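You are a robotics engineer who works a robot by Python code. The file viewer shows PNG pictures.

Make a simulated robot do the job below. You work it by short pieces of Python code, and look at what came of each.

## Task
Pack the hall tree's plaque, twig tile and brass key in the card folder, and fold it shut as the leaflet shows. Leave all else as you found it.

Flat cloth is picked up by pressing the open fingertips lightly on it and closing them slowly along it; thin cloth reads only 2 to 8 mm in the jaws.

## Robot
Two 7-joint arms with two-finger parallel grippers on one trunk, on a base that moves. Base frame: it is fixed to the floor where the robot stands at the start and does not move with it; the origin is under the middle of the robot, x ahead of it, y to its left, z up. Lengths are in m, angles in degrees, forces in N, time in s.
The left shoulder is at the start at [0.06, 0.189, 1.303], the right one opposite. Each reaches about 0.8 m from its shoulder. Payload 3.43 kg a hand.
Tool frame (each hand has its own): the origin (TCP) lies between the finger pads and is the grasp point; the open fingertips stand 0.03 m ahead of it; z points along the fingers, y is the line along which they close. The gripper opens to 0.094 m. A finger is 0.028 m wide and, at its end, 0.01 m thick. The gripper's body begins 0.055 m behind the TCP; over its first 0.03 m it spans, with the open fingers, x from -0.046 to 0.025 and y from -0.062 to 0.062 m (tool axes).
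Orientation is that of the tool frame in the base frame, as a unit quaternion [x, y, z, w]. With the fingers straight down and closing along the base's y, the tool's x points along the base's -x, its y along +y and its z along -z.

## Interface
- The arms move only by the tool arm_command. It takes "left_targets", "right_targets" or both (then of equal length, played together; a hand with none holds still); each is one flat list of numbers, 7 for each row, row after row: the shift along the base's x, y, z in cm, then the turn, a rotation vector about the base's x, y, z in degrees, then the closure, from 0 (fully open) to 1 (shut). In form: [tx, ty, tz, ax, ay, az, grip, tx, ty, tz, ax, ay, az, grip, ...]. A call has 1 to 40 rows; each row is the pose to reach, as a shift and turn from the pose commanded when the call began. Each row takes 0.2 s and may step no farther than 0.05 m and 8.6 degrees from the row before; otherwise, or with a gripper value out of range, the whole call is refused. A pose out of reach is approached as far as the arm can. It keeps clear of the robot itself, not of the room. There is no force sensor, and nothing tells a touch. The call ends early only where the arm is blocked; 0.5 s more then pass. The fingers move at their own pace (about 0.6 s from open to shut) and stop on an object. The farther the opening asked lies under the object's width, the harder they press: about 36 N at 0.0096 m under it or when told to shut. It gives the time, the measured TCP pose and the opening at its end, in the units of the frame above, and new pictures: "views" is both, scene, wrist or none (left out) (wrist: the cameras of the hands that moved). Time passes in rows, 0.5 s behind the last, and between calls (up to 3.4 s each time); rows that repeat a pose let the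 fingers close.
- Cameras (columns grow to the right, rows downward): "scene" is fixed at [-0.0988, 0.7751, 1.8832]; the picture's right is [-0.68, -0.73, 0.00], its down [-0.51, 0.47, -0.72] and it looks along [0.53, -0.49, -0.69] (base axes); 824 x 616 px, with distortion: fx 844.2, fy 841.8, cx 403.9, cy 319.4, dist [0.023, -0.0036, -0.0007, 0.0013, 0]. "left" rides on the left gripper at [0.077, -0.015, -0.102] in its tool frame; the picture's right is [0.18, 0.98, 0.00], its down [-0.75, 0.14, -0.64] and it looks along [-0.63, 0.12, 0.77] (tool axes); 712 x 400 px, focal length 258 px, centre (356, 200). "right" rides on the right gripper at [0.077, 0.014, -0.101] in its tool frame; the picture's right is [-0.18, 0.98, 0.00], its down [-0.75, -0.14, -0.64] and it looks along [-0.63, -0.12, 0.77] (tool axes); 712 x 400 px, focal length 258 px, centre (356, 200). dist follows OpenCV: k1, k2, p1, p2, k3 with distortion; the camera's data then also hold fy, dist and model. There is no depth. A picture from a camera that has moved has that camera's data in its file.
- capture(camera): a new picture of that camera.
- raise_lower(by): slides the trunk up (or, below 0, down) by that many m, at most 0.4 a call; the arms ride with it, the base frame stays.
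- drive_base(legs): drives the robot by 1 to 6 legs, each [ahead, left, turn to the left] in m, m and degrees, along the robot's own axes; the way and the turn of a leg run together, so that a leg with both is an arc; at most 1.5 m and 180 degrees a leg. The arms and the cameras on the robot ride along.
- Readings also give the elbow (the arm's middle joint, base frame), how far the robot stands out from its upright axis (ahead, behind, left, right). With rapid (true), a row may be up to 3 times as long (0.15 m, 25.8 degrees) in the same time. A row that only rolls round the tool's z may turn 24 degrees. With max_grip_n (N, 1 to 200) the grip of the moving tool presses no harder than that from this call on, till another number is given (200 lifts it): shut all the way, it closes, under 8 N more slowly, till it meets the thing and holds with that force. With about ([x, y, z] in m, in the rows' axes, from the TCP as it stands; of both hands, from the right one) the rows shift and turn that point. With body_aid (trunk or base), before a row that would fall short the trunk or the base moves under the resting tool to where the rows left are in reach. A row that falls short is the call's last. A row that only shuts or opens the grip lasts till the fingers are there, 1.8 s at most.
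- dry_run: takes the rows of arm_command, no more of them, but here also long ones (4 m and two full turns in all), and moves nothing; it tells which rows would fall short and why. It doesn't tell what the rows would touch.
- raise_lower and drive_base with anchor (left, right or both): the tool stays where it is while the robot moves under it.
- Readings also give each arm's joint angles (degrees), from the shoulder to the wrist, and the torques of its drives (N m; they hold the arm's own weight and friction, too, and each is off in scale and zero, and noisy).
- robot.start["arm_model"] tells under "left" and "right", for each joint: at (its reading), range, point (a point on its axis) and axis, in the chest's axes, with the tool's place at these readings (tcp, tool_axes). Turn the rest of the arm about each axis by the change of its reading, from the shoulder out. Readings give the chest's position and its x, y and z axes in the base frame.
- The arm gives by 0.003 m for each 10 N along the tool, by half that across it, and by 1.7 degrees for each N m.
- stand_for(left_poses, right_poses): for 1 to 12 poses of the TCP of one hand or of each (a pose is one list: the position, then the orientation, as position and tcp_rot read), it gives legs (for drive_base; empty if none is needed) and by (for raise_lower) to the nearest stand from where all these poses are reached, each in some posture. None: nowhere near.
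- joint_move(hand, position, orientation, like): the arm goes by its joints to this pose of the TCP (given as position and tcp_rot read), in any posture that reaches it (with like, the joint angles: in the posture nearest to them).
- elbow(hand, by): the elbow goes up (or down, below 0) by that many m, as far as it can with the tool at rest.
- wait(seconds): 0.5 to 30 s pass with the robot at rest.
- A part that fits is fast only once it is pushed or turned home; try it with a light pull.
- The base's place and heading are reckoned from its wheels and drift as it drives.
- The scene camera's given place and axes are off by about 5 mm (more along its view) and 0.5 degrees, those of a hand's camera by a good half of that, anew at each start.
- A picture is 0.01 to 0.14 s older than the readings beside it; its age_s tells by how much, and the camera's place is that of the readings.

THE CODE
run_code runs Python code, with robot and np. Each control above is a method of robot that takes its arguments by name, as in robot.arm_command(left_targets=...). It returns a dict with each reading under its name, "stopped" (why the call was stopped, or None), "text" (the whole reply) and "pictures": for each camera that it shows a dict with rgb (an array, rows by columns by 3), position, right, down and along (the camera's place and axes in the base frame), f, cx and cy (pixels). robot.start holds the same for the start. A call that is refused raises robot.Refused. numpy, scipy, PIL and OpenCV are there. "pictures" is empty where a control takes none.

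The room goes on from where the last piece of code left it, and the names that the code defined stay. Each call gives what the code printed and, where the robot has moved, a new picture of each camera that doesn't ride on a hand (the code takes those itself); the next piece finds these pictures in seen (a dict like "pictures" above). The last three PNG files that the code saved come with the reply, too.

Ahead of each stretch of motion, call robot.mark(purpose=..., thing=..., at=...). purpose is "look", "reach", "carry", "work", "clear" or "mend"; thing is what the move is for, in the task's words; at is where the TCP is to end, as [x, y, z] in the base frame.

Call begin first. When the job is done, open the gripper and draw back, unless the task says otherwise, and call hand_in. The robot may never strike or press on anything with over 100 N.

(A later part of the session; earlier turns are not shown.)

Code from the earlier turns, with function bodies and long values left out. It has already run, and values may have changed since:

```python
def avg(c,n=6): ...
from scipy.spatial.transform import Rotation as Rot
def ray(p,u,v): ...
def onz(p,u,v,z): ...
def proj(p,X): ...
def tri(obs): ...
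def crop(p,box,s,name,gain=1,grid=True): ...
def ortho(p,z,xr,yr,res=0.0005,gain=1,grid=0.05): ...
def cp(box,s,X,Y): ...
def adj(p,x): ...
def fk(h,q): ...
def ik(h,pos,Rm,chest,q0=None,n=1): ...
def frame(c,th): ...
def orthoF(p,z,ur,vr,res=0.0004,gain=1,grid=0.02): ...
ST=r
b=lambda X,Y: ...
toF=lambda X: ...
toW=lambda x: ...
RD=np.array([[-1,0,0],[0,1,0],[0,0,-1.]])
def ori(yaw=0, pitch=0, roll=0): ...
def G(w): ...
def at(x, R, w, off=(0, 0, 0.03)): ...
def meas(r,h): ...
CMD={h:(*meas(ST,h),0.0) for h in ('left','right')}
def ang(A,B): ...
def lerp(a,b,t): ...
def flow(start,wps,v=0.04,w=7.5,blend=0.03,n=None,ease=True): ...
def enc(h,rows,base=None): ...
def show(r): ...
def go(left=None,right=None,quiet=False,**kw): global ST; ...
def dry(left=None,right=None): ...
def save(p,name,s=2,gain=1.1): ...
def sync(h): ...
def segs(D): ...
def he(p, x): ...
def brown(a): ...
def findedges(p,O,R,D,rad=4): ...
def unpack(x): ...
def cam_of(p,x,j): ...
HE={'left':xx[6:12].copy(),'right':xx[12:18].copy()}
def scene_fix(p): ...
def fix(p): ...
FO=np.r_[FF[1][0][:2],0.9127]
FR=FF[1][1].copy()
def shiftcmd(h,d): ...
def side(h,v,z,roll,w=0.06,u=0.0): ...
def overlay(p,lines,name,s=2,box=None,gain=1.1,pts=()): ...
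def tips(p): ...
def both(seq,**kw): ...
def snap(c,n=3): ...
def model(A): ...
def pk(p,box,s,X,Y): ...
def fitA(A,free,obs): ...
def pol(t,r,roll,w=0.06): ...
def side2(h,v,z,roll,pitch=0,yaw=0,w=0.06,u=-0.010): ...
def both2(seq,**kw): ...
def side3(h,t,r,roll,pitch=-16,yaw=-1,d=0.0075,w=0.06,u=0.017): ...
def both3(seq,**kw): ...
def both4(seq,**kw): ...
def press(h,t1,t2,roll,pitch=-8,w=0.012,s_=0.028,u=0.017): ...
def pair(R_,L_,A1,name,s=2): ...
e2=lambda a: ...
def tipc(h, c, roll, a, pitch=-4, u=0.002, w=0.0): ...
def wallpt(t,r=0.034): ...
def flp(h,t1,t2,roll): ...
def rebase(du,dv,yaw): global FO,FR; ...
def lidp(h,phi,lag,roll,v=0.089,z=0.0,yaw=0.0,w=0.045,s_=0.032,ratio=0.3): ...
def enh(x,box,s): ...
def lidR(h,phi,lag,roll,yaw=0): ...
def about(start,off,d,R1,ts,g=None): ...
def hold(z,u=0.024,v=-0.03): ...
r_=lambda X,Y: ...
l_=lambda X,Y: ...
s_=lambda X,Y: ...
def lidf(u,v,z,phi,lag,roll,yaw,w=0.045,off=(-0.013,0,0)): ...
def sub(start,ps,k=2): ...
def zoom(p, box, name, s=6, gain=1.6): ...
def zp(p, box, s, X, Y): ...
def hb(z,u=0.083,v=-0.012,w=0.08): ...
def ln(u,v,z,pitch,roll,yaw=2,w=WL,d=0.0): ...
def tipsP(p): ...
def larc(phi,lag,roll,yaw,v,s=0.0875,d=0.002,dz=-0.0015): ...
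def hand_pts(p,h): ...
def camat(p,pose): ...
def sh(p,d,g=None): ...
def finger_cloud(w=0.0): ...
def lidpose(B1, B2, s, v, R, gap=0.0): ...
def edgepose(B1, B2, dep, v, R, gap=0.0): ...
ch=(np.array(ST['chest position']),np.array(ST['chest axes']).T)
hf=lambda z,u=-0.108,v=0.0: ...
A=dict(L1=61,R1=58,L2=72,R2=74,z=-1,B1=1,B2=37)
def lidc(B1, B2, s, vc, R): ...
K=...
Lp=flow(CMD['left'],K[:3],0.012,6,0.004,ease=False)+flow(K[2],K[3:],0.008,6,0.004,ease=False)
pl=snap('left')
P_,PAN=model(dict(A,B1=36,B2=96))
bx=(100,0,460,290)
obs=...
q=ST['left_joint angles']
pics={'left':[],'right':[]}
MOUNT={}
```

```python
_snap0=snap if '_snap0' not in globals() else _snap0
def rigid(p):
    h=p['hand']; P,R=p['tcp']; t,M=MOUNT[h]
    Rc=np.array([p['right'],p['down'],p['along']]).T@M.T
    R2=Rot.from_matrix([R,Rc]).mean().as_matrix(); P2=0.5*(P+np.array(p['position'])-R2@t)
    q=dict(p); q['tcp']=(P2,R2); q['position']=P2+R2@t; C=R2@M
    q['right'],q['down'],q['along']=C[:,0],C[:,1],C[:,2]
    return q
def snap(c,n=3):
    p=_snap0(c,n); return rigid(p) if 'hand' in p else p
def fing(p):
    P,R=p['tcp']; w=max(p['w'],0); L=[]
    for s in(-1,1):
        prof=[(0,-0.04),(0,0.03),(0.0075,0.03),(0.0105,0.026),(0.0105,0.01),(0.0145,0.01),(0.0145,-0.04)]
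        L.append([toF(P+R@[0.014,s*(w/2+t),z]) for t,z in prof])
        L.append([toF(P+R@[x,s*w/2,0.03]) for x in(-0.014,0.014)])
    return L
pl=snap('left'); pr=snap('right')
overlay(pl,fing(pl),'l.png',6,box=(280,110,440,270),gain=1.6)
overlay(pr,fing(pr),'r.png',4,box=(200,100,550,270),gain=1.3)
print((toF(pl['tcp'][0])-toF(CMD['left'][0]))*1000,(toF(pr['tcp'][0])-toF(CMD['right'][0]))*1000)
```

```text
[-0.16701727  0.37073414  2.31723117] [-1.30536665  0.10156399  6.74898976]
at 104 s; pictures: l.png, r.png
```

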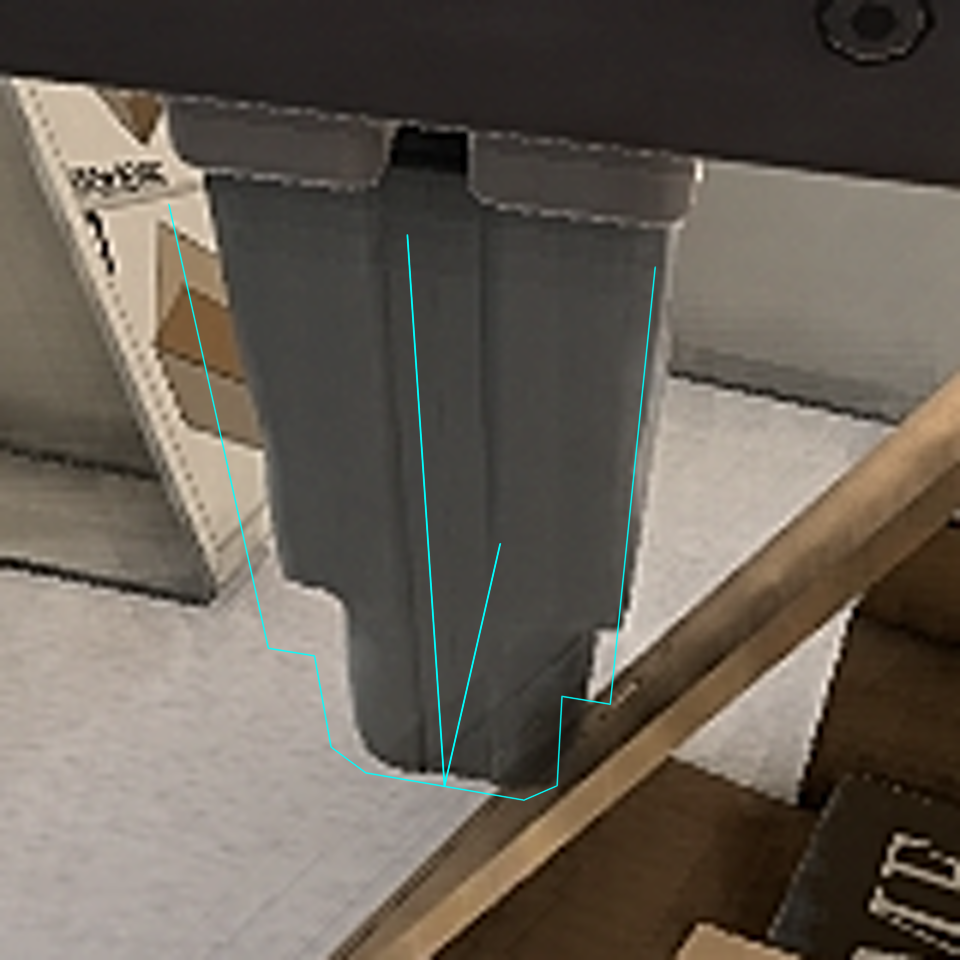

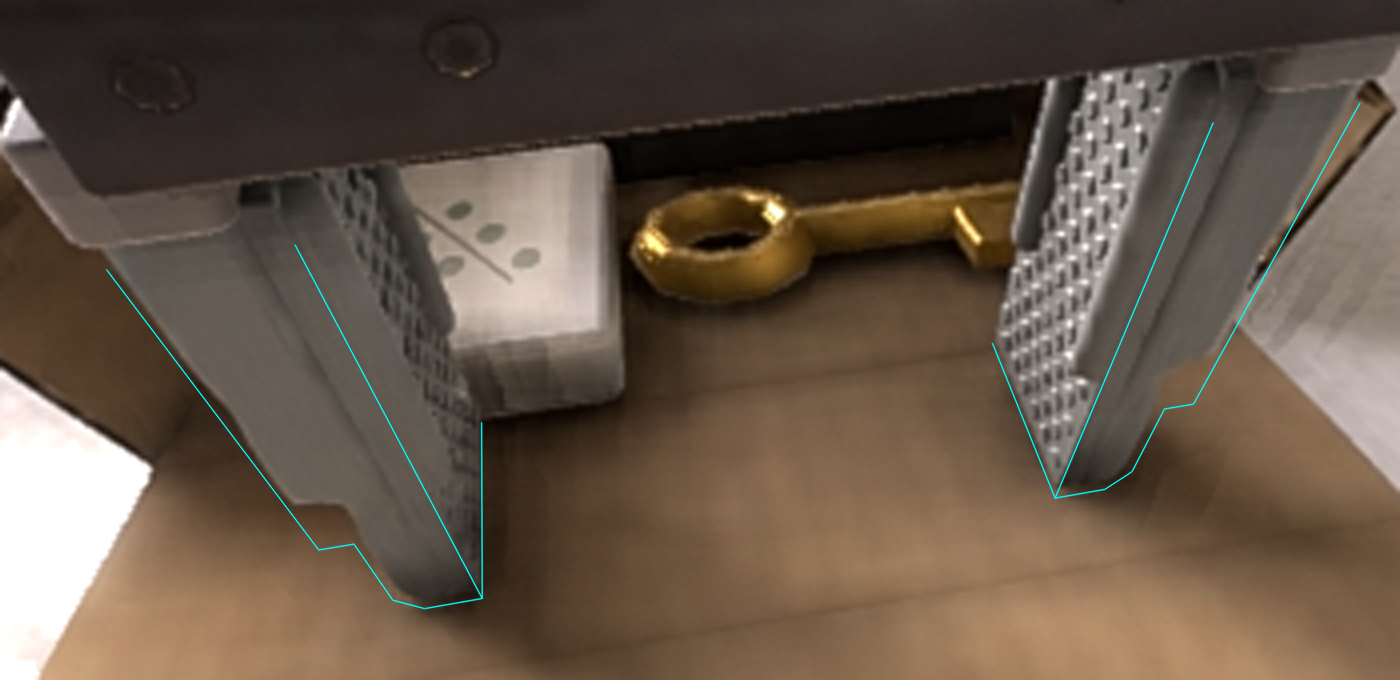

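```python
HE['left']=HE['left'].copy(); HE['left'][1]+=0.002
def finger_cloud(w=0.0):
    L=[]
    prof=[(0.03,0.007),(0.029,0.0088),(0.027,0.010)]+[(z,0.0105) for z in np.arange(0.025,0.0029,-0.002)]+[(z,0.0142) for z in np.arange(0.003,-0.04,-0.002)]+[(z,0.017) for z in np.arange(-0.045,-0.056,-0.003)]
    for z,t in prof:
        for x in np.linspace(-0.0135,0.0135,9):
            for s in(-1,1): L+=[(x,s*(w/2+t),z),(x,s*w/2,z)]
    for x in np.linspace(-0.046,0.025,8):
        for y in np.linspace(-0.062,0.062,13): L.append((x,y,-0.055))
    return np.array(L)
FC=finger_cloud()
obs=[('B1l',pk(pl,bx,3,66,709)),('B2l',pk(pl,bx,3,592,266)),('B2r',pk(pl,bx,3,602,197)),('L2b',pk(pl,bx,3,410,524)),('L1b',pk(pl,bx,3,245,762)),('R1b',pk(pl,bx,3,484,368)),('R2f',pk(pl,bx,3,870,408)),('R0f',pk(pl,bx,3,848,590))]
A1=fitA(dict(A,B1=8,B2=115),['B2','B1','u','v','yaw','z'],obs)
q=ST['left_joint angles']
for pitch,roll in((0,-15),(3,-20),(3,-25),(5,-25),(6,-30)):
    p,c=lidpose(3,106,0.016,0.062,ori(-85,pitch,roll))
    e,q1=ik('left',p[0],p[1],ch,q)[0]; print(pitch,roll,round(e,2),q1.round(0),(toF(p[0]+p[1]@[0,0,0.03])*1000).round(0),np.round(c[:2],3),c[2])
```

```text
{'B2': 118.9, 'B1': 5.6, 'u': -0.8, 'v': 1.6, 'yaw': -0.5, 'z': -0.9} res [ 2.3 -0.2  0.2 -0.2 -1.3  1.2 -0.3 -1.5 -1.5  1.7 -0.1  0.4 -0.3 -0.8
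  1.2 -0.7]
0 -15 0.0 [ -6.  80.  -6.  61.  21.  46. -99.] [143.  62.  27.] [0.114 0.083] [ 0.00471429 -0.062      -0.055     ]
3 -20 0.0 [  -4.   79.   -5.   64.   30.   43. -108.] [148.  62.  29.] [0.11  0.089] [ 0.00471429 -0.062      -0.055     ]
3 -25 0.0 [  -2.   80.   -5.   63.   36.   46. -114.] [147.  62.  29.] [0.112 0.087] [-0.00542857 -0.062      -0.055     ]
5 -25 0.0 [  -2.   79.   -4.   65.   39.   43. -116.] [150.  62.  30.] [0.111 0.086] [-0.00542857 -0.062      -0.055     ]
6 -30 0.0 [  -0.   80.   -4.   65.   46.   45. -123.] [150.  62.  30.] [0.112 0.083] [-0.01557143 -0.062      -0.055     ]
at 104 s; pictures: none, as the robot has not moved
```

```python
CORN=np.array([0.0135,-0.0088,0.029])
def cpose(B1,B2,s,vc,R,gap=0.0):
    phi=B1+B2; c=np.array([0.0709,-0.001])+0.046*e2(B1)+s*e2(phi)-(0.001+gap)*e2(phi+90)
    return at((c[0],vc,c[1]),R,0,off=CORN)
def lidclear(p,B1,B2,vmax=0.094):
    phi=B1+B2; c=np.array([0.0709,-0.001])+0.046*e2(B1)
    Q=(FC@p[1].T+p[0]-FO)@FR; d=Q[:,[0,2]]-c; S=d@e2(phi); N=d@e2(phi+90)+0.001
    m=(S<0.14)&(S>0)&(Q[:,1]<vmax)&(np.linalg.norm(FC-CORN,axis=1)>0.008)
    i=np.where(m)[0][N[m].argmax()]
    return round(N[i]*1000,1),FC[i].round(3).tolist(),'body vmin',round(Q[FC[:,2]<-0.054,1].min()*1000)
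for yaw,pitch,roll in((-80,10,-44),(-70,10,-44),(-80,12,-46),(-70,12,-46),(-70,14,-48),(-80,8,-42),(-70,8,-42),(-60,10,-46)):
    p=cpose(3,105,0.013,0.082,ori(yaw,pitch,roll))
    e,q1=ik('left',p[0],p[1],ch,q)[0]; H=hand_pts(p,'left')
    print(yaw,pitch,roll,round(e,2),q1.round(0),lidclear(p,3,105),'cam low',(H[28:][H[28:,2].argmin()]*1000).round(0),'tip low',round(H[:20,2].min()*1000,1))
```

```text
-80 10 -44 0.0 [   7.   80.    0.   69.   65.   51. -140.] (np.float64(25.8), [-0.036, -0.062, -0.055], 'body vmin', 86) cam low [ 55. 209.  34.] tip low 13.0
-70 10 -44 0.0 [   7.   81.   -0.   69.   65.   51. -130.] (np.float64(13.9), [-0.036, -0.062, -0.055], 'body vmin', 83) cam low [ 79. 216.  33.] tip low 10.8
-80 12 -46 0.0 [   8.   80.    2.   70.   69.   52. -144.] (np.float64(24.9), [-0.046, -0.062, -0.055], 'body vmin', 88) cam low [ 51. 208.  28.] tip low 13.0
-70 12 -46 0.0 [   8.   81.    1.   70.   69.   52. -134.] (np.float64(16.9), [-0.036, -0.062, -0.055], 'body vmin', 85) cam low [ 75. 216.  27.] tip low 11.0
-70 14 -48 0.0 [   9.   81.    2.   71.   73.   53. -138.] (np.float64(19.9), [-0.036, -0.062, -0.055], 'body vmin', 88) cam low [ 72. 215.  22.] tip low 11.1
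-80 8 -42 0.0 [   6.   81.   -1.   68.   61.   51. -136.] (np.float64(22.7), [-0.036, -0.062, -0.055], 'body vmin', 83) cam low [ 97. 218.  39.] tip low 12.7
-70 8 -42 0.0 [   6.   81.   -1.   68.   60.   51. -126.] (np.float64(16.3), [-0.026, -0.062, -0.055], 'body vmin', 80) cam low [ 83. 216.  38.] tip low 10.5
-60 10 -46 0.0 [   8.   83.   -1.   67.   65.   54. -120.] (np.float64(1.5), [-0.036, -0.062, -0.055], 'body vmin', 85) cam low [ 65. 212.  29.] tip low 8.3
at 104 s; pictures: none, as the robot has not moved
```

```python
Rl=ori(-58,11,-45)
Wd=[(5.6,122,0.064,0.079,ori(-72,7,-40),0),(5,119,0.046,0.080,ori(-65,9,-43),0),(4,114,0.027,0.081,ori(-60,10.5,-45),-0.0003),(3,109,0.012,0.081,Rl,-0.001)]
Kd=[cpose(B1,phi-B1,s,vc,R,g) for B1,phi,s,vc,R,g in Wd]
q=ST['left_joint angles']
for t,p in zip(Wd,Kd):
    e,q=ik('left',p[0],p[1],ch,q)[0]; print(round(e,2),q.round(0),lidclear(p,t[0],t[1]-t[0]),(toF(p[0]+p[1]@CORN)*1000).round(1))
print((toF(CMD['left'][0]+CMD['left'][1]@CORN)*1000).round(1))
Ld=flow(CMD['left'],Kd,0.013,6,0.005)
print(len(Ld)); r=dry(Ld)
```

```text
0.0 [   6.   68.    2.   82.   62.   48. -131.] (np.float64(-1.1), [0.014, -0.01, 0.021], 'body vmin', 74) [83.6 79.  58.3]
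0.0 [   7.   73.    1.   78.   65.   50. -127.] (np.float64(-0.5), [0.014, -0.01, 0.021], 'body vmin', 78) [95.3 80.  43.7]
0.0 [   8.   78.    0.   72.   66.   52. -122.] (np.float64(0.5), [0.014, -0.01, 0.021], 'body vmin', 82) [106.4  81.   27.2]
0.0 [   8.   82.   -1.   69.   66.   52. -120.] (np.float64(6.7), [-0.026, -0.062, -0.055], 'body vmin', 82) [112.9  81.   12.8]
[73.  77.7 67.1]
8
every row is in reach
at 104 s; pictures: scene
```

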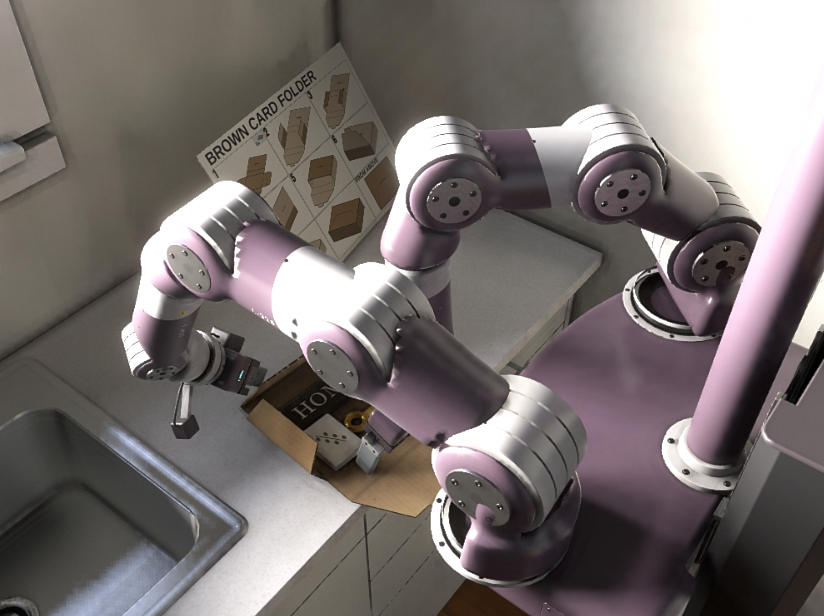

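```python
Rl=ori(-60,12,-46.5)
Wd=[(5.6,122,0.064,0.080,ori(-72,7,-40),0),(5,119,0.046,0.082,ori(-66,9,-43),0),(4,115,0.027,0.083,ori(-62,11,-45.5),-0.0003),(3,111,0.011,0.0835,Rl,-0.0008)]
Kd=[cpose(B1,phi-B1,s,vc,R,g) for B1,phi,s,vc,R,g in Wd]
Ld=flow(CMD['left'],Kd,0.013,6,0.005)
robot.mark(purpose='mend',thing='card folder back wall',at=list(Ld[-1][0]))
r=go(Ld,[sh(CMD['right'],(0,0,-0.0012))])
pl=snap('left')
P_,PAN=model(dict(A,B1=3,B2=108))
overlay(pl,PAN+fing(pl),'l.png',3,box=(100,0,460,290),gain=1.4)
save(pl,'a.png',2,1.3)
```

```text
left tip [127.8  79.3  21.1] err [ 0.4 -0.5  2.6] aerr [-0.4  0.1  0. ] w 0.0 q [8.4, 82.1, 0.8, 68.3, 68.7, 52.9, -124.0] tq [-0.32, -15.57, -7.25, -1.43, 0.14, 0.31, -0.01]
right tip [-96.1  -3.6   4. ] err [-1.2  0.1  7.2] aerr [-0.  -0.4  0.1] w 0.0802 q [-46.8, 50.5, 25.0, 108.8, 42.0, -21.5, 9.3] tq [-2.32, -4.76, -1.56, -0.42, -0.15, 1.26, 0.03]
at 106 s; pictures: scene, l.png, a.png
```

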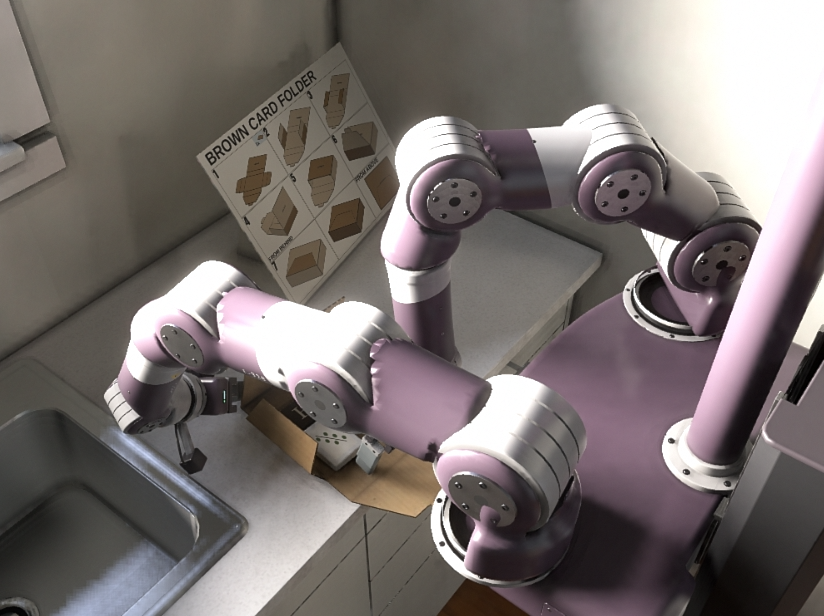

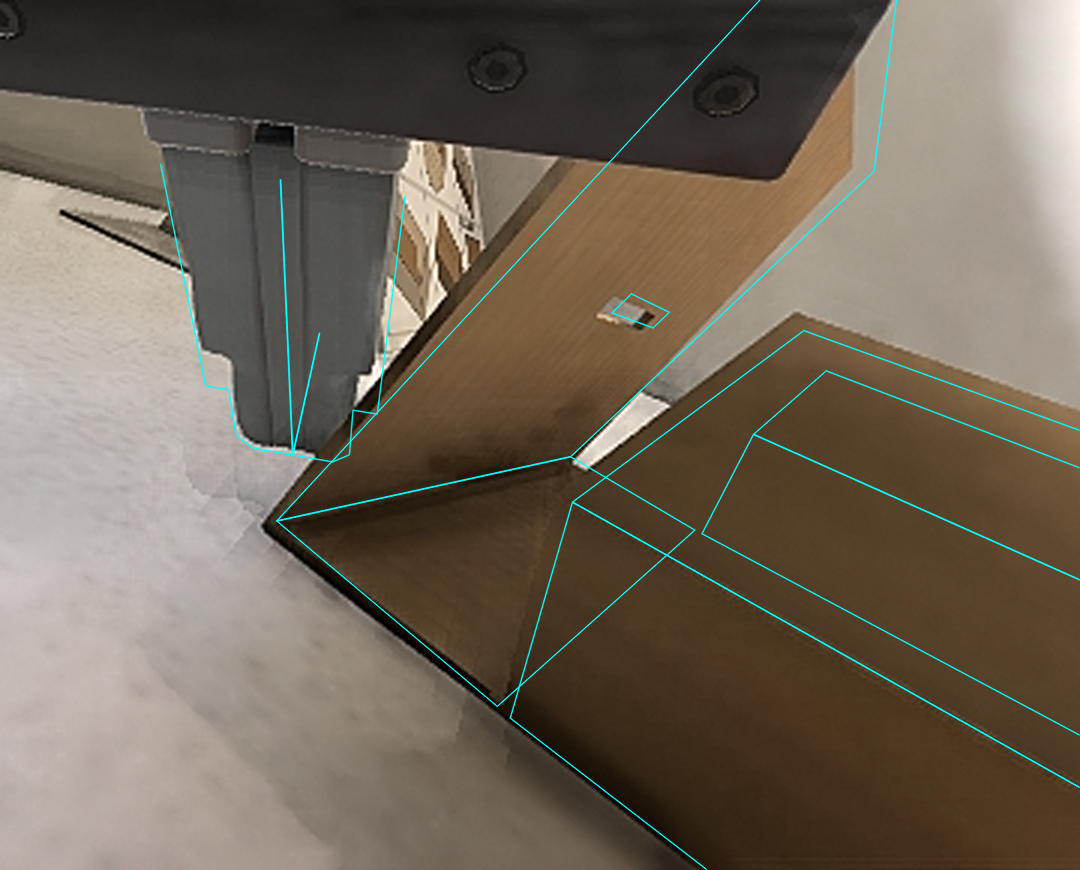

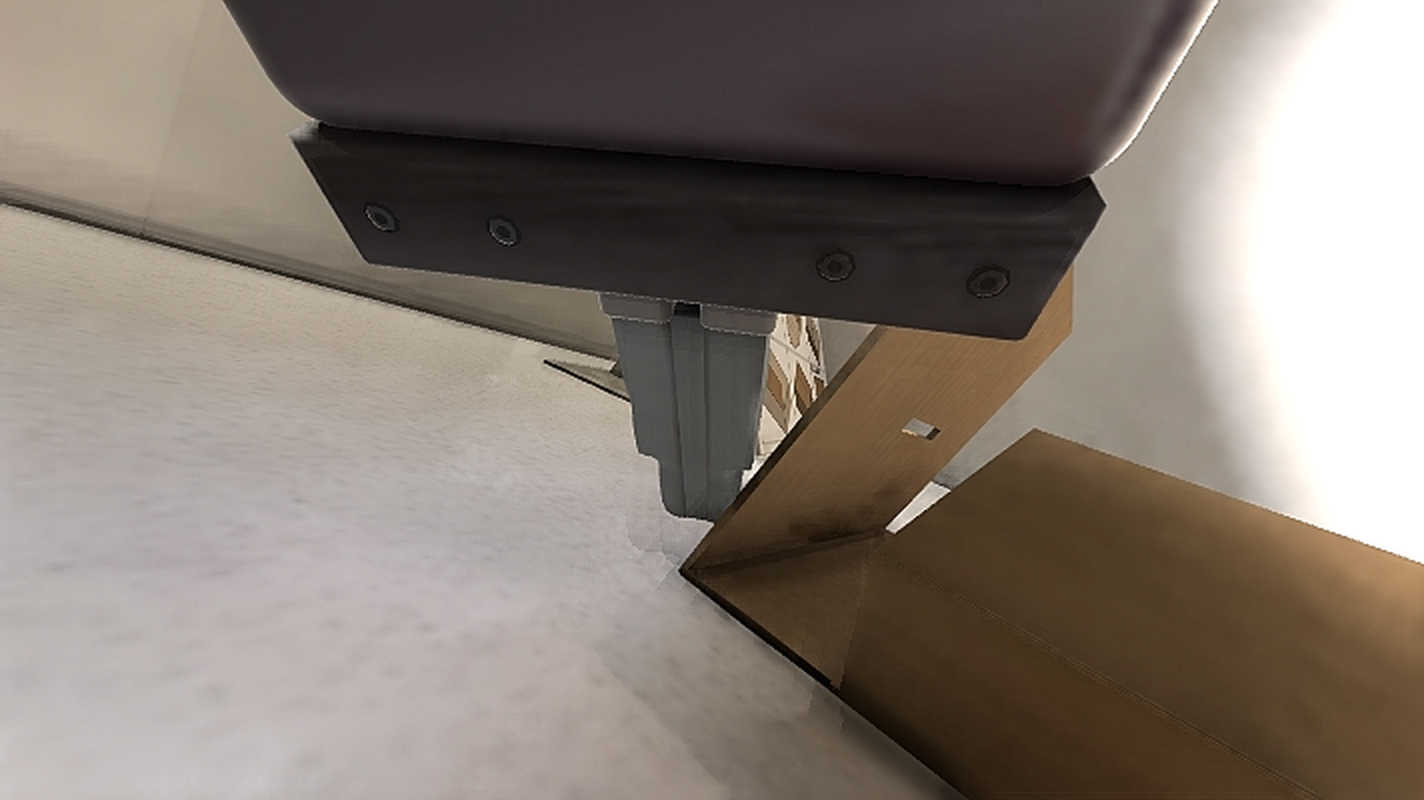

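```python
l0=CMD['left']; s_=0.018
def dd(B1,phi):
    d=0.046*(e2(B1)-e2(1))+s_*(e2(phi)-e2(105)); return (d[0],0,d[1])
Lr=[sh(l0,dd(*t)) for t in((4,109),(9,112),(16,114),(24,117),(32,122),(38,127))]
print([np.round(np.array(dd(*t))*1000,1).tolist() for t in((4,109),(9,112),(16,114),(24,117),(32,122),(38,127))])
robot.mark(purpose='work',thing='card folder back wall',at=list(Lr[-1][0]))
r=go(Lr)
pl=snap('left'); pr=snap('right')
P_,PAN=model(dict(A,B1=38,B2=88))
overlay(pl,PAN+fing(pl),'l.png',3,box=(100,0,460,290),gain=1.4)
overlay(pr,PAN,'r.png',2)
```

```text
[[-1.3, 0.0, 2.0], [-2.6, 0.0, 5.7], [-4.4, 0.0, 10.9], [-7.5, 0.0, 16.6], [-11.9, 0.0, 21.5], [-15.9, 0.0, 24.5]]
left tip [110.9  79.8  43.9] err [-0.6 -0.1  0.9] aerr [-0.1 -0.1  0.1] w 0.0 q [8.9, 74.9, 3.4, 76.2, 70.9, 51.7, -128.2] tq [0.09, -15.59, -8.17, -2.05, 0.06, 0.77, 0.06]
right tip [-96.1  -3.6   4. ] err [-1.2  0.1  7.2] aerr [-0.  -0.4  0.1] w 0.0802 q [-46.8, 50.5, 25.0, 108.9, 42.0, -21.5, 9.3] tq [-2.3, -3.99, -1.93, -0.36, 0.04, 1.24, -0.05]
at 107 s; pictures: scene, l.png, r.png
```

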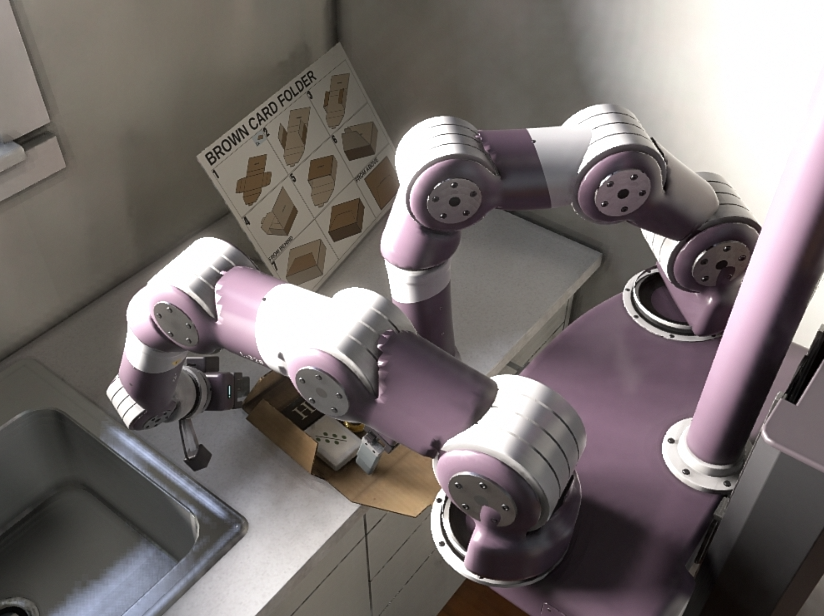

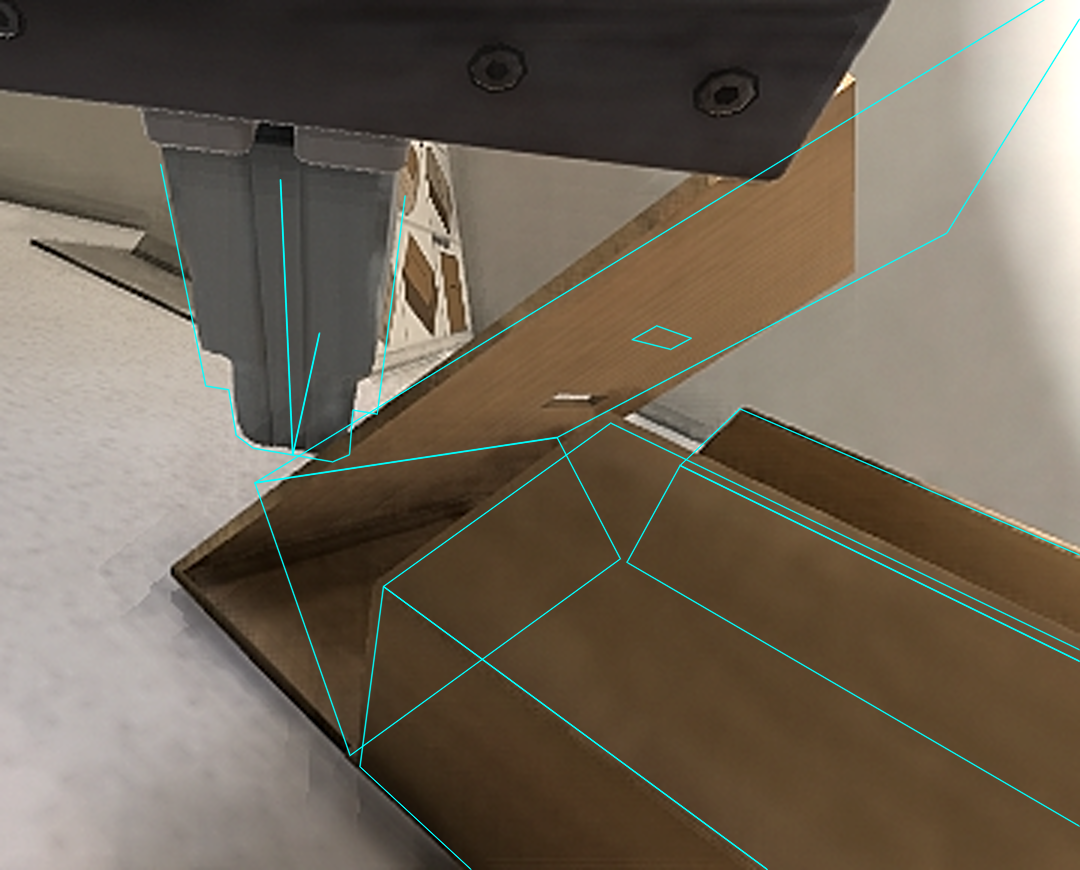

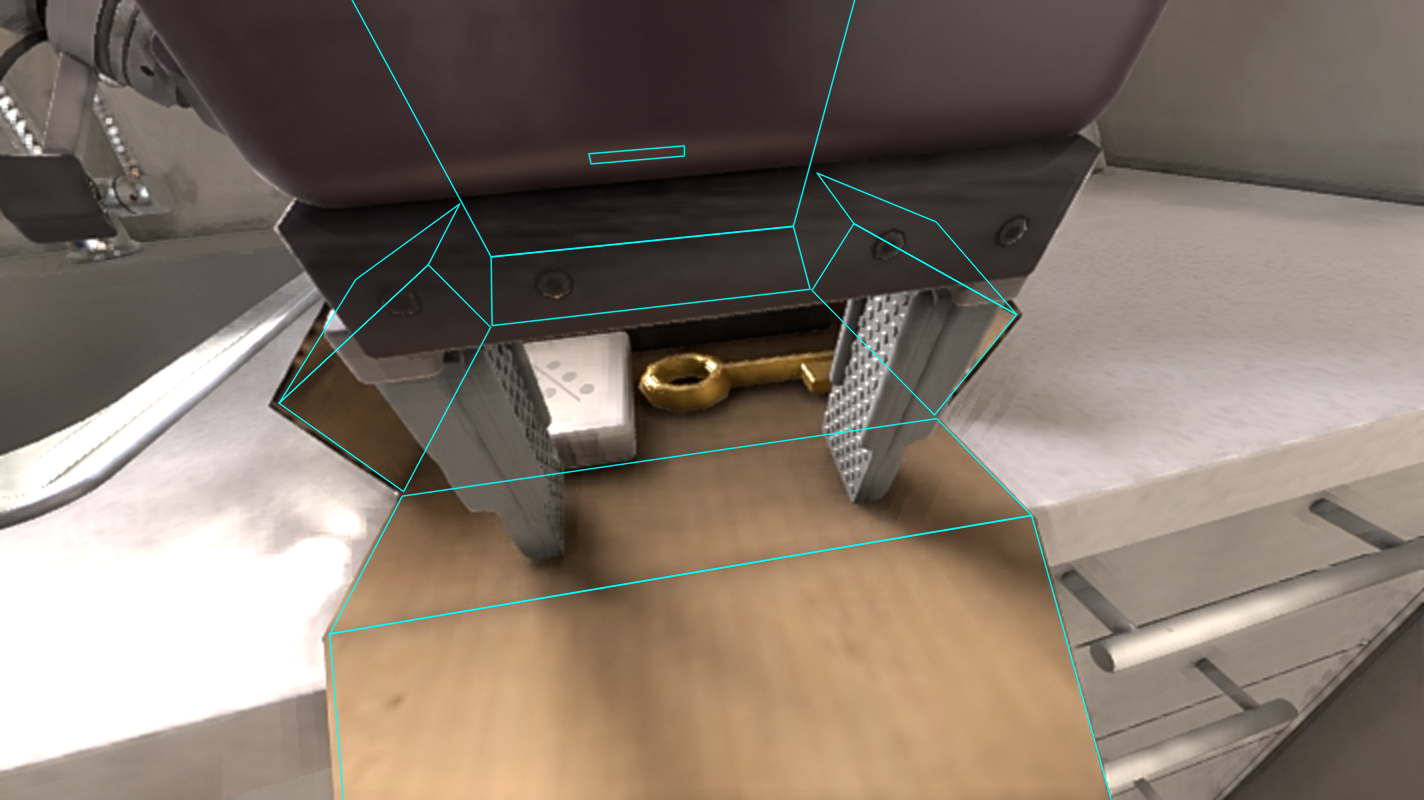

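```python
def padp(B1,phi,s,vref,n,lag,roll,w,g=None,yaw=0):
    c=np.array([0.0709,-0.001])+0.046*e2(B1)+s*e2(phi)+n*e2(phi+90)
    p=at((c[0],vref,c[1]),lidR('left',phi,lag,roll,yaw),w,off=(0.0135,w/2,0.03))
    return p if g is None else (p[0],p[1],g)
def eul(R): return (Rot.from_matrix(FR.T@R@RD.T).as_euler('zyx',degrees=True)*[1,-1,1]).round(0)
def tc(p): return (toF(p[0]+p[1]@[0,0,0.03])*1000).round(1)
pre=padp(2,58,0.068,0.128,0.010,26,53,0.05)
ent=padp(2,58,0.066,0.092,-0.017,26,53,0.05)
mid=padp(2,70,0.064,0.086,-0.006,36,62,0.05)
pin=padp(3,105,0.062,0.079,-0.025,47,90,0.05)
q=ST['left_joint angles']; print(tc(CMD['left']),eul(CMD['left'][1]))
for p in (pre,ent,mid,lerp(mid,pin,0.5),pin):
    e,q=ik('left',p[0],p[1],ch,q)[0]; print(round(e,2),q.round(0),tc(p),eul(p[1]))
def fclear(p,B1,phi,vmax=0.0912):
    # per finger: range of n for the points that lie within the lid's outline
    w=0.094*(1-p[2]); F=finger_cloud(w); c=np.array([0.0709,-0.001])+0.046*e2(B1)
    Q=(F@p[1].T+p[0]-FO)@FR; d=Q[:,[0,2]]-c; S=d@e2(phi); N=d@e2(phi+90)
    m=(S<0.137)&(S>0)&(Q[:,1]<vmax)&(F[:,2]>-0.054); o=[]
    for s in(1,-1):
        k=m&(F[:,1]*s>0); o.append((round(N[k].min()*1000),round(N[k].max()*1000)) if k.any() else None)
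    return o
for t in (0,.3,.6,1): print(fclear(lerp(pre,ent,t),2,58))
print(fclear((pre[0],pre[1],1.0),2,58))
```

```text
[111.4  79.9  42.9] [-60.  12. -47.]
0.58 [  11.   79.  -12.   81.   66.   54. -106.] [136.9 108.2  82.6] [-44.  13. -47.]
0.22 [   7.   84.  -12.   73.   67.   54. -101.] [158.8  72.2  66.6] [-44.  13. -47.]
0.24 [   7.   80.  -12.   80.   64.   54. -114.] [130.9  67.3  75.2] [-57.   9. -46.]
0.0 [   7.   77.  -11.   85.   66.   52. -141.] [114.5  68.2  72.6] [-79.  10. -45.]
0.0 [   7.   73.   -8.   90.   71.   49. -168.] [98.4 69.1 70.2] [-100.   11.  -44.]
[None, (43, 58)]
[None, (35, 63)]
[None, (27, 63)]
[(-31, -18), (16, 63)]
[None, None]
at 107 s; pictures: none, as the robot has not moved
```

```python
for lag,s in((47,0.062),(55,0.078),(62,0.088)):
    q=np.array([7,75,-8,88,68,48,-150.])
    print('lag',lag)
    for B1,phi in((3,102),(20,110),(40,115),(60,118),(80,118)):
        p=padp(B1,phi,s,0.078,0,lag,90,0.0)
        e,q=ik('left',p[0],p[1],ch,q)[0]
        c=np.array([0.0709,-0.001])+0.046*e2(B1); Q=(FC@p[1].T+p[0]-FO)@FR; S=(Q[:,[0,2]]-c)@e2(phi); b=FC[:,2]<-0.054
        print(B1,phi,round(e,2),q.round(0),tc(p),eul(p[1]),'body gap',round(np.maximum(Q[b,1]-0.0912,S[b]-0.137).min()*1000))
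```

```text
lag 47
3 102 0.0 [   7.   74.   -8.   87.   66.   50. -161.] [102.   68.1  71.1] [-98.   9. -44.] body gap 16
20 110 0.0 [   8.   47.   42.   64.   72.   49. -171.] [89.8 68.1 81.6] [-104.   14.  -45.] body gap 16
40 115 0.0 [   8.   30.   72.   45.   72.   51. -171.] [76.  68.1 93.1] [-108.   18.  -46.] body gap 16
60 118 0.0 [   9.   20.   89.   35.   72.   52. -171.] [ 60.5  68.1 101.7] [-110.   20.  -47.] body gap 16
80 118 0.06 [  10.   15.   94.   35.   71.   52. -171.] [ 45.5  68.1 107.2] [-110.   20.  -47.] body gap 16
lag 55
3 102 0.0 [   3.   68.   -8.   94.   65.   41. -158.] [99.  66.9 85.3] [-97.  10. -36.] body gap 21
20 110 0.0 [   4.   40.   40.   74.   74.   40. -171.] [84.8 66.9 95.3] [-102.   16.  -37.] body gap 21
40 115 0.0 [   5.   21.   72.   56.   74.   41. -171.] [ 69.9  66.9 106.3] [-105.   20.  -38.] body gap 21
60 118 0.0 [   6.    9.   89.   47.   74.   41. -171.] [ 53.6  66.9 114.5] [-107.   23.  -38.] body gap 21
80 118 0.0 [   6.    3.   94.   48.   73.   42. -171.] [ 38.6  66.9 120. ] [-107.   23.  -38.] body gap 21
lag 62
3 102 0.0 [   0.   63.   -9.   98.   61.   34. -153.] [97.2 66.1 93.7] [-96.  11. -29.] body gap 26
20 110 0.0 [   1.   37.   36.   83.   77.   31. -171.] [ 81.9  66.1 103.4] [-100.   18.  -30.] body gap 26
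40 115 0.0 [   1.   16.   69.   65.   77.   32. -171.] [ 66.3  66.1 114.1] [-102.   22.  -30.] body gap 26
60 118 0.0 [   2.    3.   87.   57.   76.   32. -171.] [ 49.6  66.1 122.1] [-104.   24.  -31.] body gap 26
80 118 0.0 [   2.   -3.   90.   59.   76.   32. -171.] [ 34.6  66.1 127.6] [-104.   24.  -31.] body gap 26
at 107 s; pictures: none, as the robot has not moved
```

```python
pre=padp(2,58,0.074,0.127,0.010,27,50,0.05)
ent=padp(2,58,0.072,0.092,-0.017,27,50,0.05)
mid=padp(2,70,0.070,0.086,-0.006,38,60,0.05)
pin=padp(3,98,0.068,0.079,-0.025,51,90,0.05)
l0=CMD['left']
w1=at((0.121,0.090,0.056),ori(-55,12,-46),0); w2=at((0.131,0.108,0.074),ori(-48,13,-45),0)
Lo=flow(l0,[w1,w2,(pre[0],pre[1],1.0)],0.016,6,0.006,ease=False)+[pre]
Li=flow(pre,[ent,mid,pin],0.014,6.5,0.008)
pull=[padp(B1,phi,0.068,0.079,0,51,90,0.0) for B1,phi in((25,101),(50,103),(78,104))]
print([tc(p).tolist() for p in Lo]); print(len(Lo),len(Li))
r=dry(Lo+Li+pull)
```

```text
[[119.1, 88.1, 53.5], [125.3, 97.8, 63.8], [131.6, 106.9, 74.5], [141.1, 106.2, 86.9], [141.1, 106.2, 86.9]]
5 14
every row is in reach
at 107 s; pictures: scene
```

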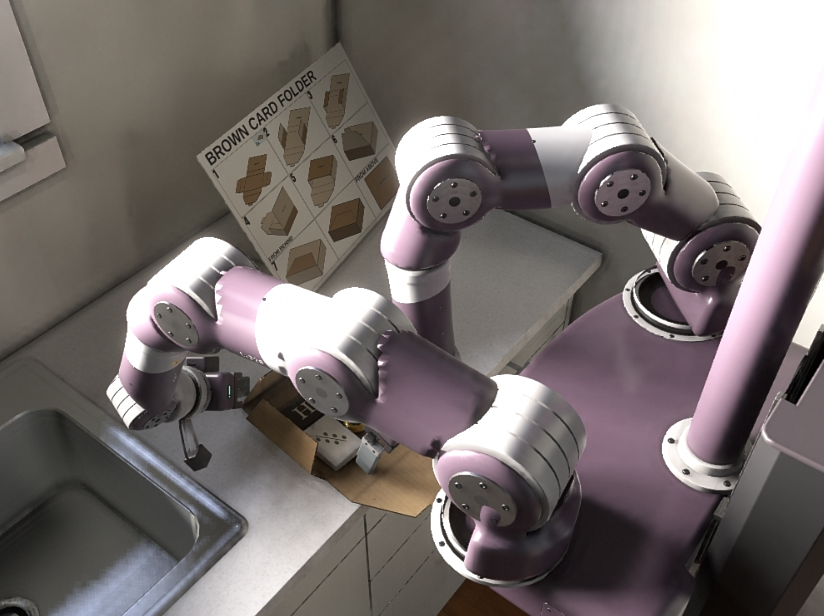

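```python
pre=padp(2,58,0.074,0.132,0.012,27,50,0.05)
w1=at((0.122,0.092,0.057),ori(-55,12,-46),0); w2=at((0.131,0.112,0.075),ori(-48,13,-45),0)
Lo=flow(l0,[w1,w2,(pre[0],pre[1],1.0)],0.016,6,0.006,ease=False)+[pre]
robot.mark(purpose='mend',thing='card folder lid',at=list(pre[0]))
r=go(Lo)
pl=snap('left')
P_,PAN=model(dict(A,B1=2,B2=56))
overlay(pl,PAN+fing(pl),'l.png',2,gain=1.3)
```

```text
left tip [138.1 111.8  90.9] err [-1.3  0.7  2.8] aerr [-0.3 -0.2 -0.1] w 0.0496 q [11.2, 71.7, -0.2, 75.7, 65.5, 53.0, -103.5] tq [-0.67, -16.84, -9.26, -2.9, 0.56, 0.58, 0.0]
right tip [-96.   -3.7   4.1] err [-1.2  0.1  7.2] aerr [-0.  -0.5  0.1] w 0.0802 q [-46.8, 50.5, 25.0, 108.8, 42.0, -21.5, 9.3] tq [-2.41, -4.79, -1.64, -0.31, -0.12, 1.26, -0.01]
at 109 s; pictures: scene, l.png
```

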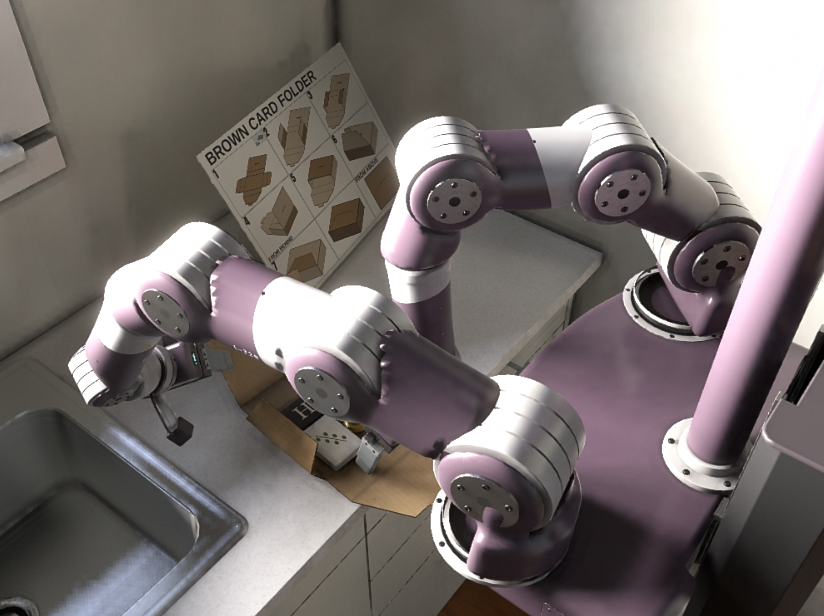

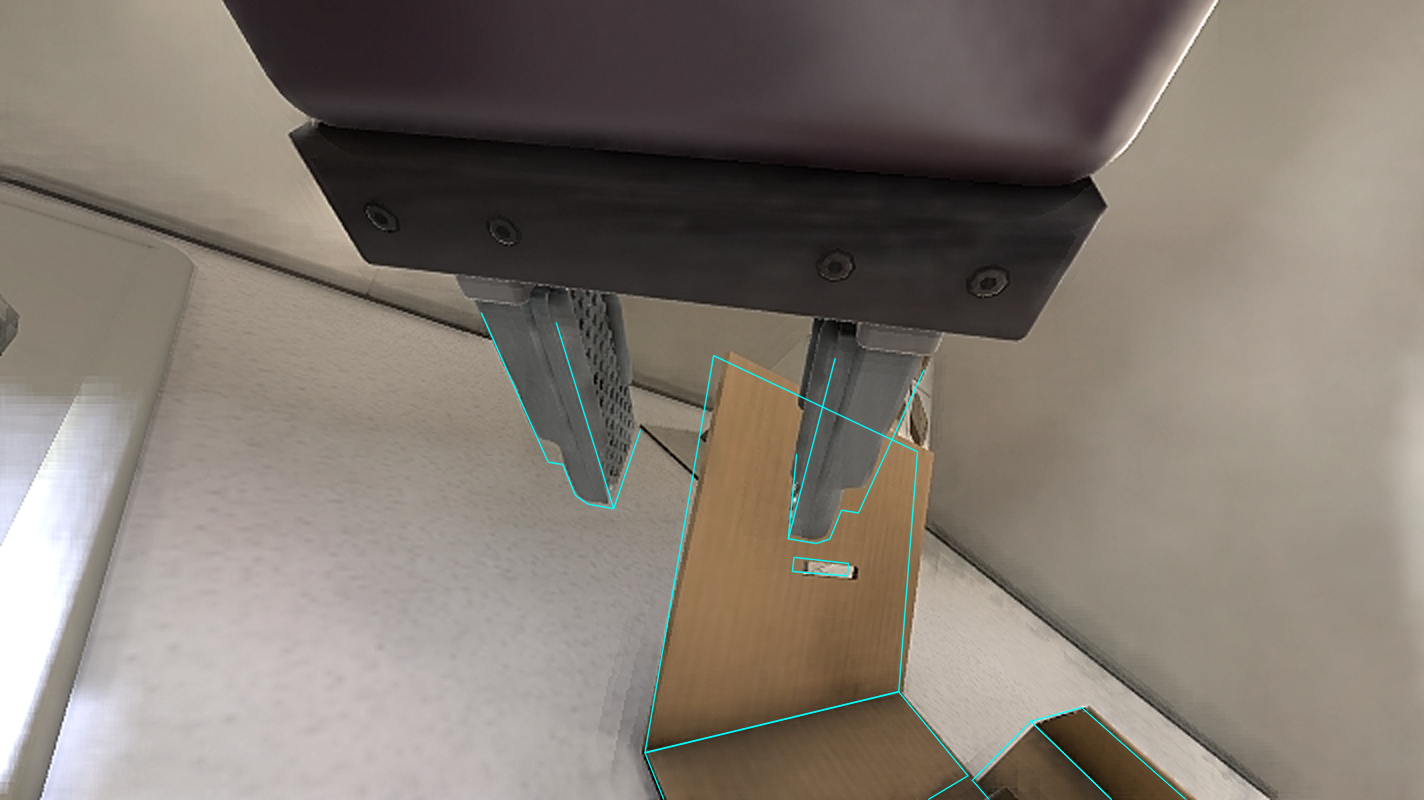

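```python
ent=padp(2,61,0.072,0.094,-0.014,29,52,0.05)
mid=padp(2,72,0.070,0.086,-0.008,39,62,0.05)
pin=padp(3,98,0.067,0.080,-0.025,51,90,0.05)
Li=flow(pre,[ent,mid,pin],0.018,8,0.008)
Li=Li[:-1]+[(pin[0],pin[1],G(0.035)),(pin[0],pin[1],1.0)]
print(len(Li))
robot.mark(purpose='reach',thing='card folder lid',at=list(pin[0]))
r=go(Li)
pl=snap('left')
P_,PAN=model(dict(A,B1=3,B2=95))
overlay(pl,PAN+fing(pl),'l.png',2,gain=1.3)
```

```text
12
left tip [108.3  71.9  79.1] err [1.6 2.6 2.7] aerr [-0.3 -1.1 -0.5] w 0.0026 q [5.2, 66.2, 5.3, 77.5, 58.7, 48.8, -151.1] tq [-3.16, -14.48, -6.21, -0.3, 0.52, 1.6, 0.44]
right tip [-95.9  -3.9   4. ] err [-1.   0.1  7.2] aerr [-0.1 -0.4 -1.1] w 0.0806 q [-46.9, 50.5, 24.9, 108.9, 42.9, -21.4, 9.6] tq [-3.43, -4.5, -1.99, -0.83, -0.68, 1.25, -0.55]
at 112 s; pictures: scene, l.png
```

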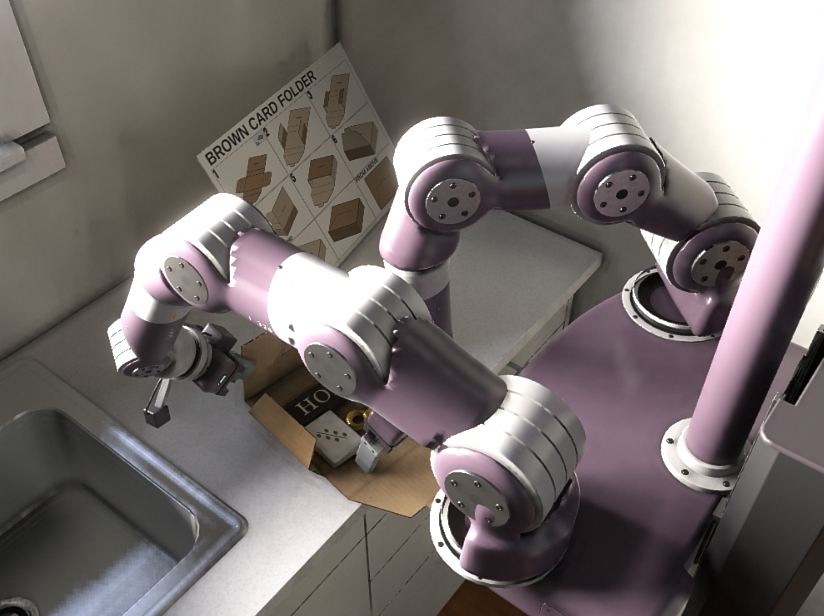

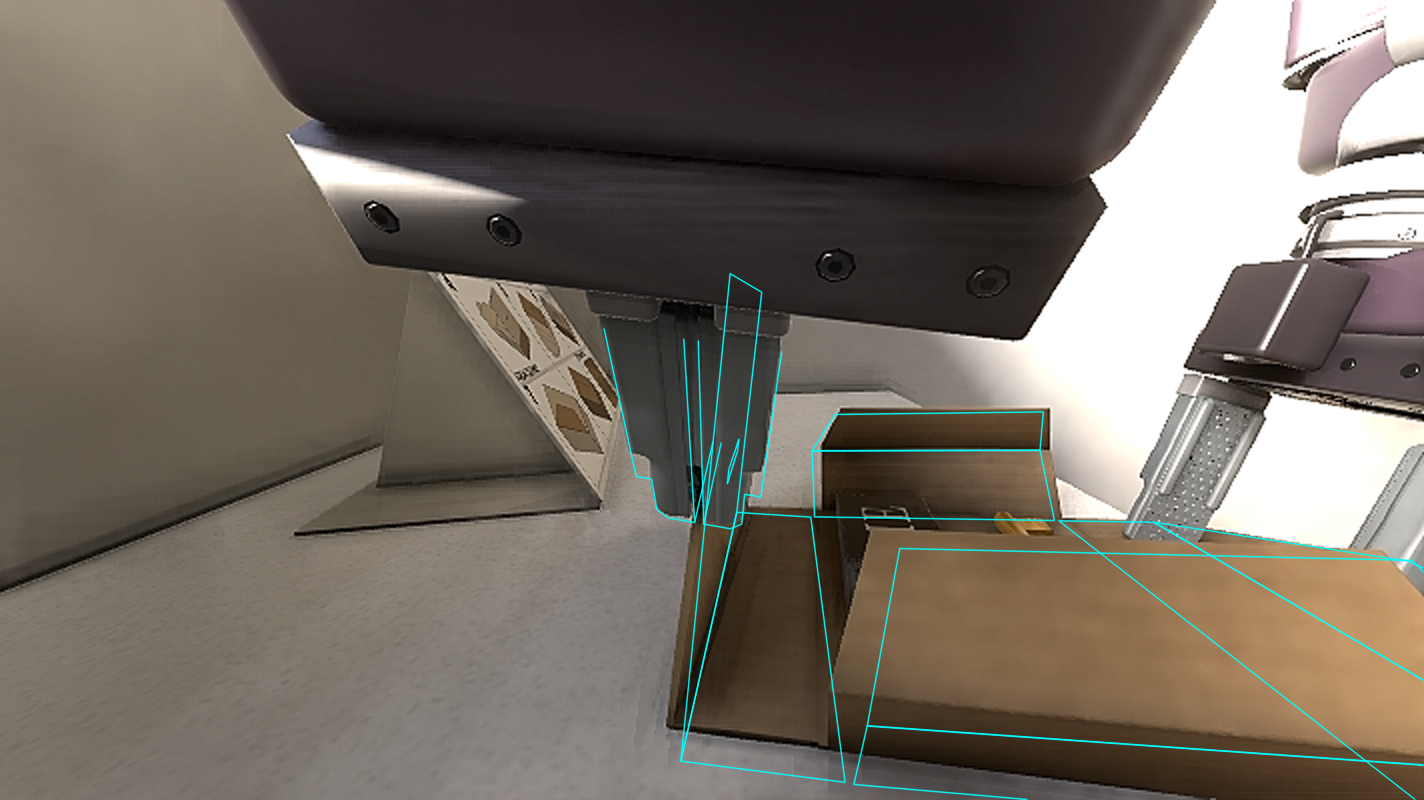

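```python
pr=snap('right'); ps=snap('scene')
zoom(pl,(620,380,1424,800),'a.png',4,1.5)
P_,PAN=model(dict(A,B1=3,B2=95))
overlay(pr,PAN,'r.png',2)
overlay(ps,PAN,'b.png',5,box=(200,300,460,530),gain=1.2)
```

```text
at 112 s; pictures: a.png, r.png, b.png
```

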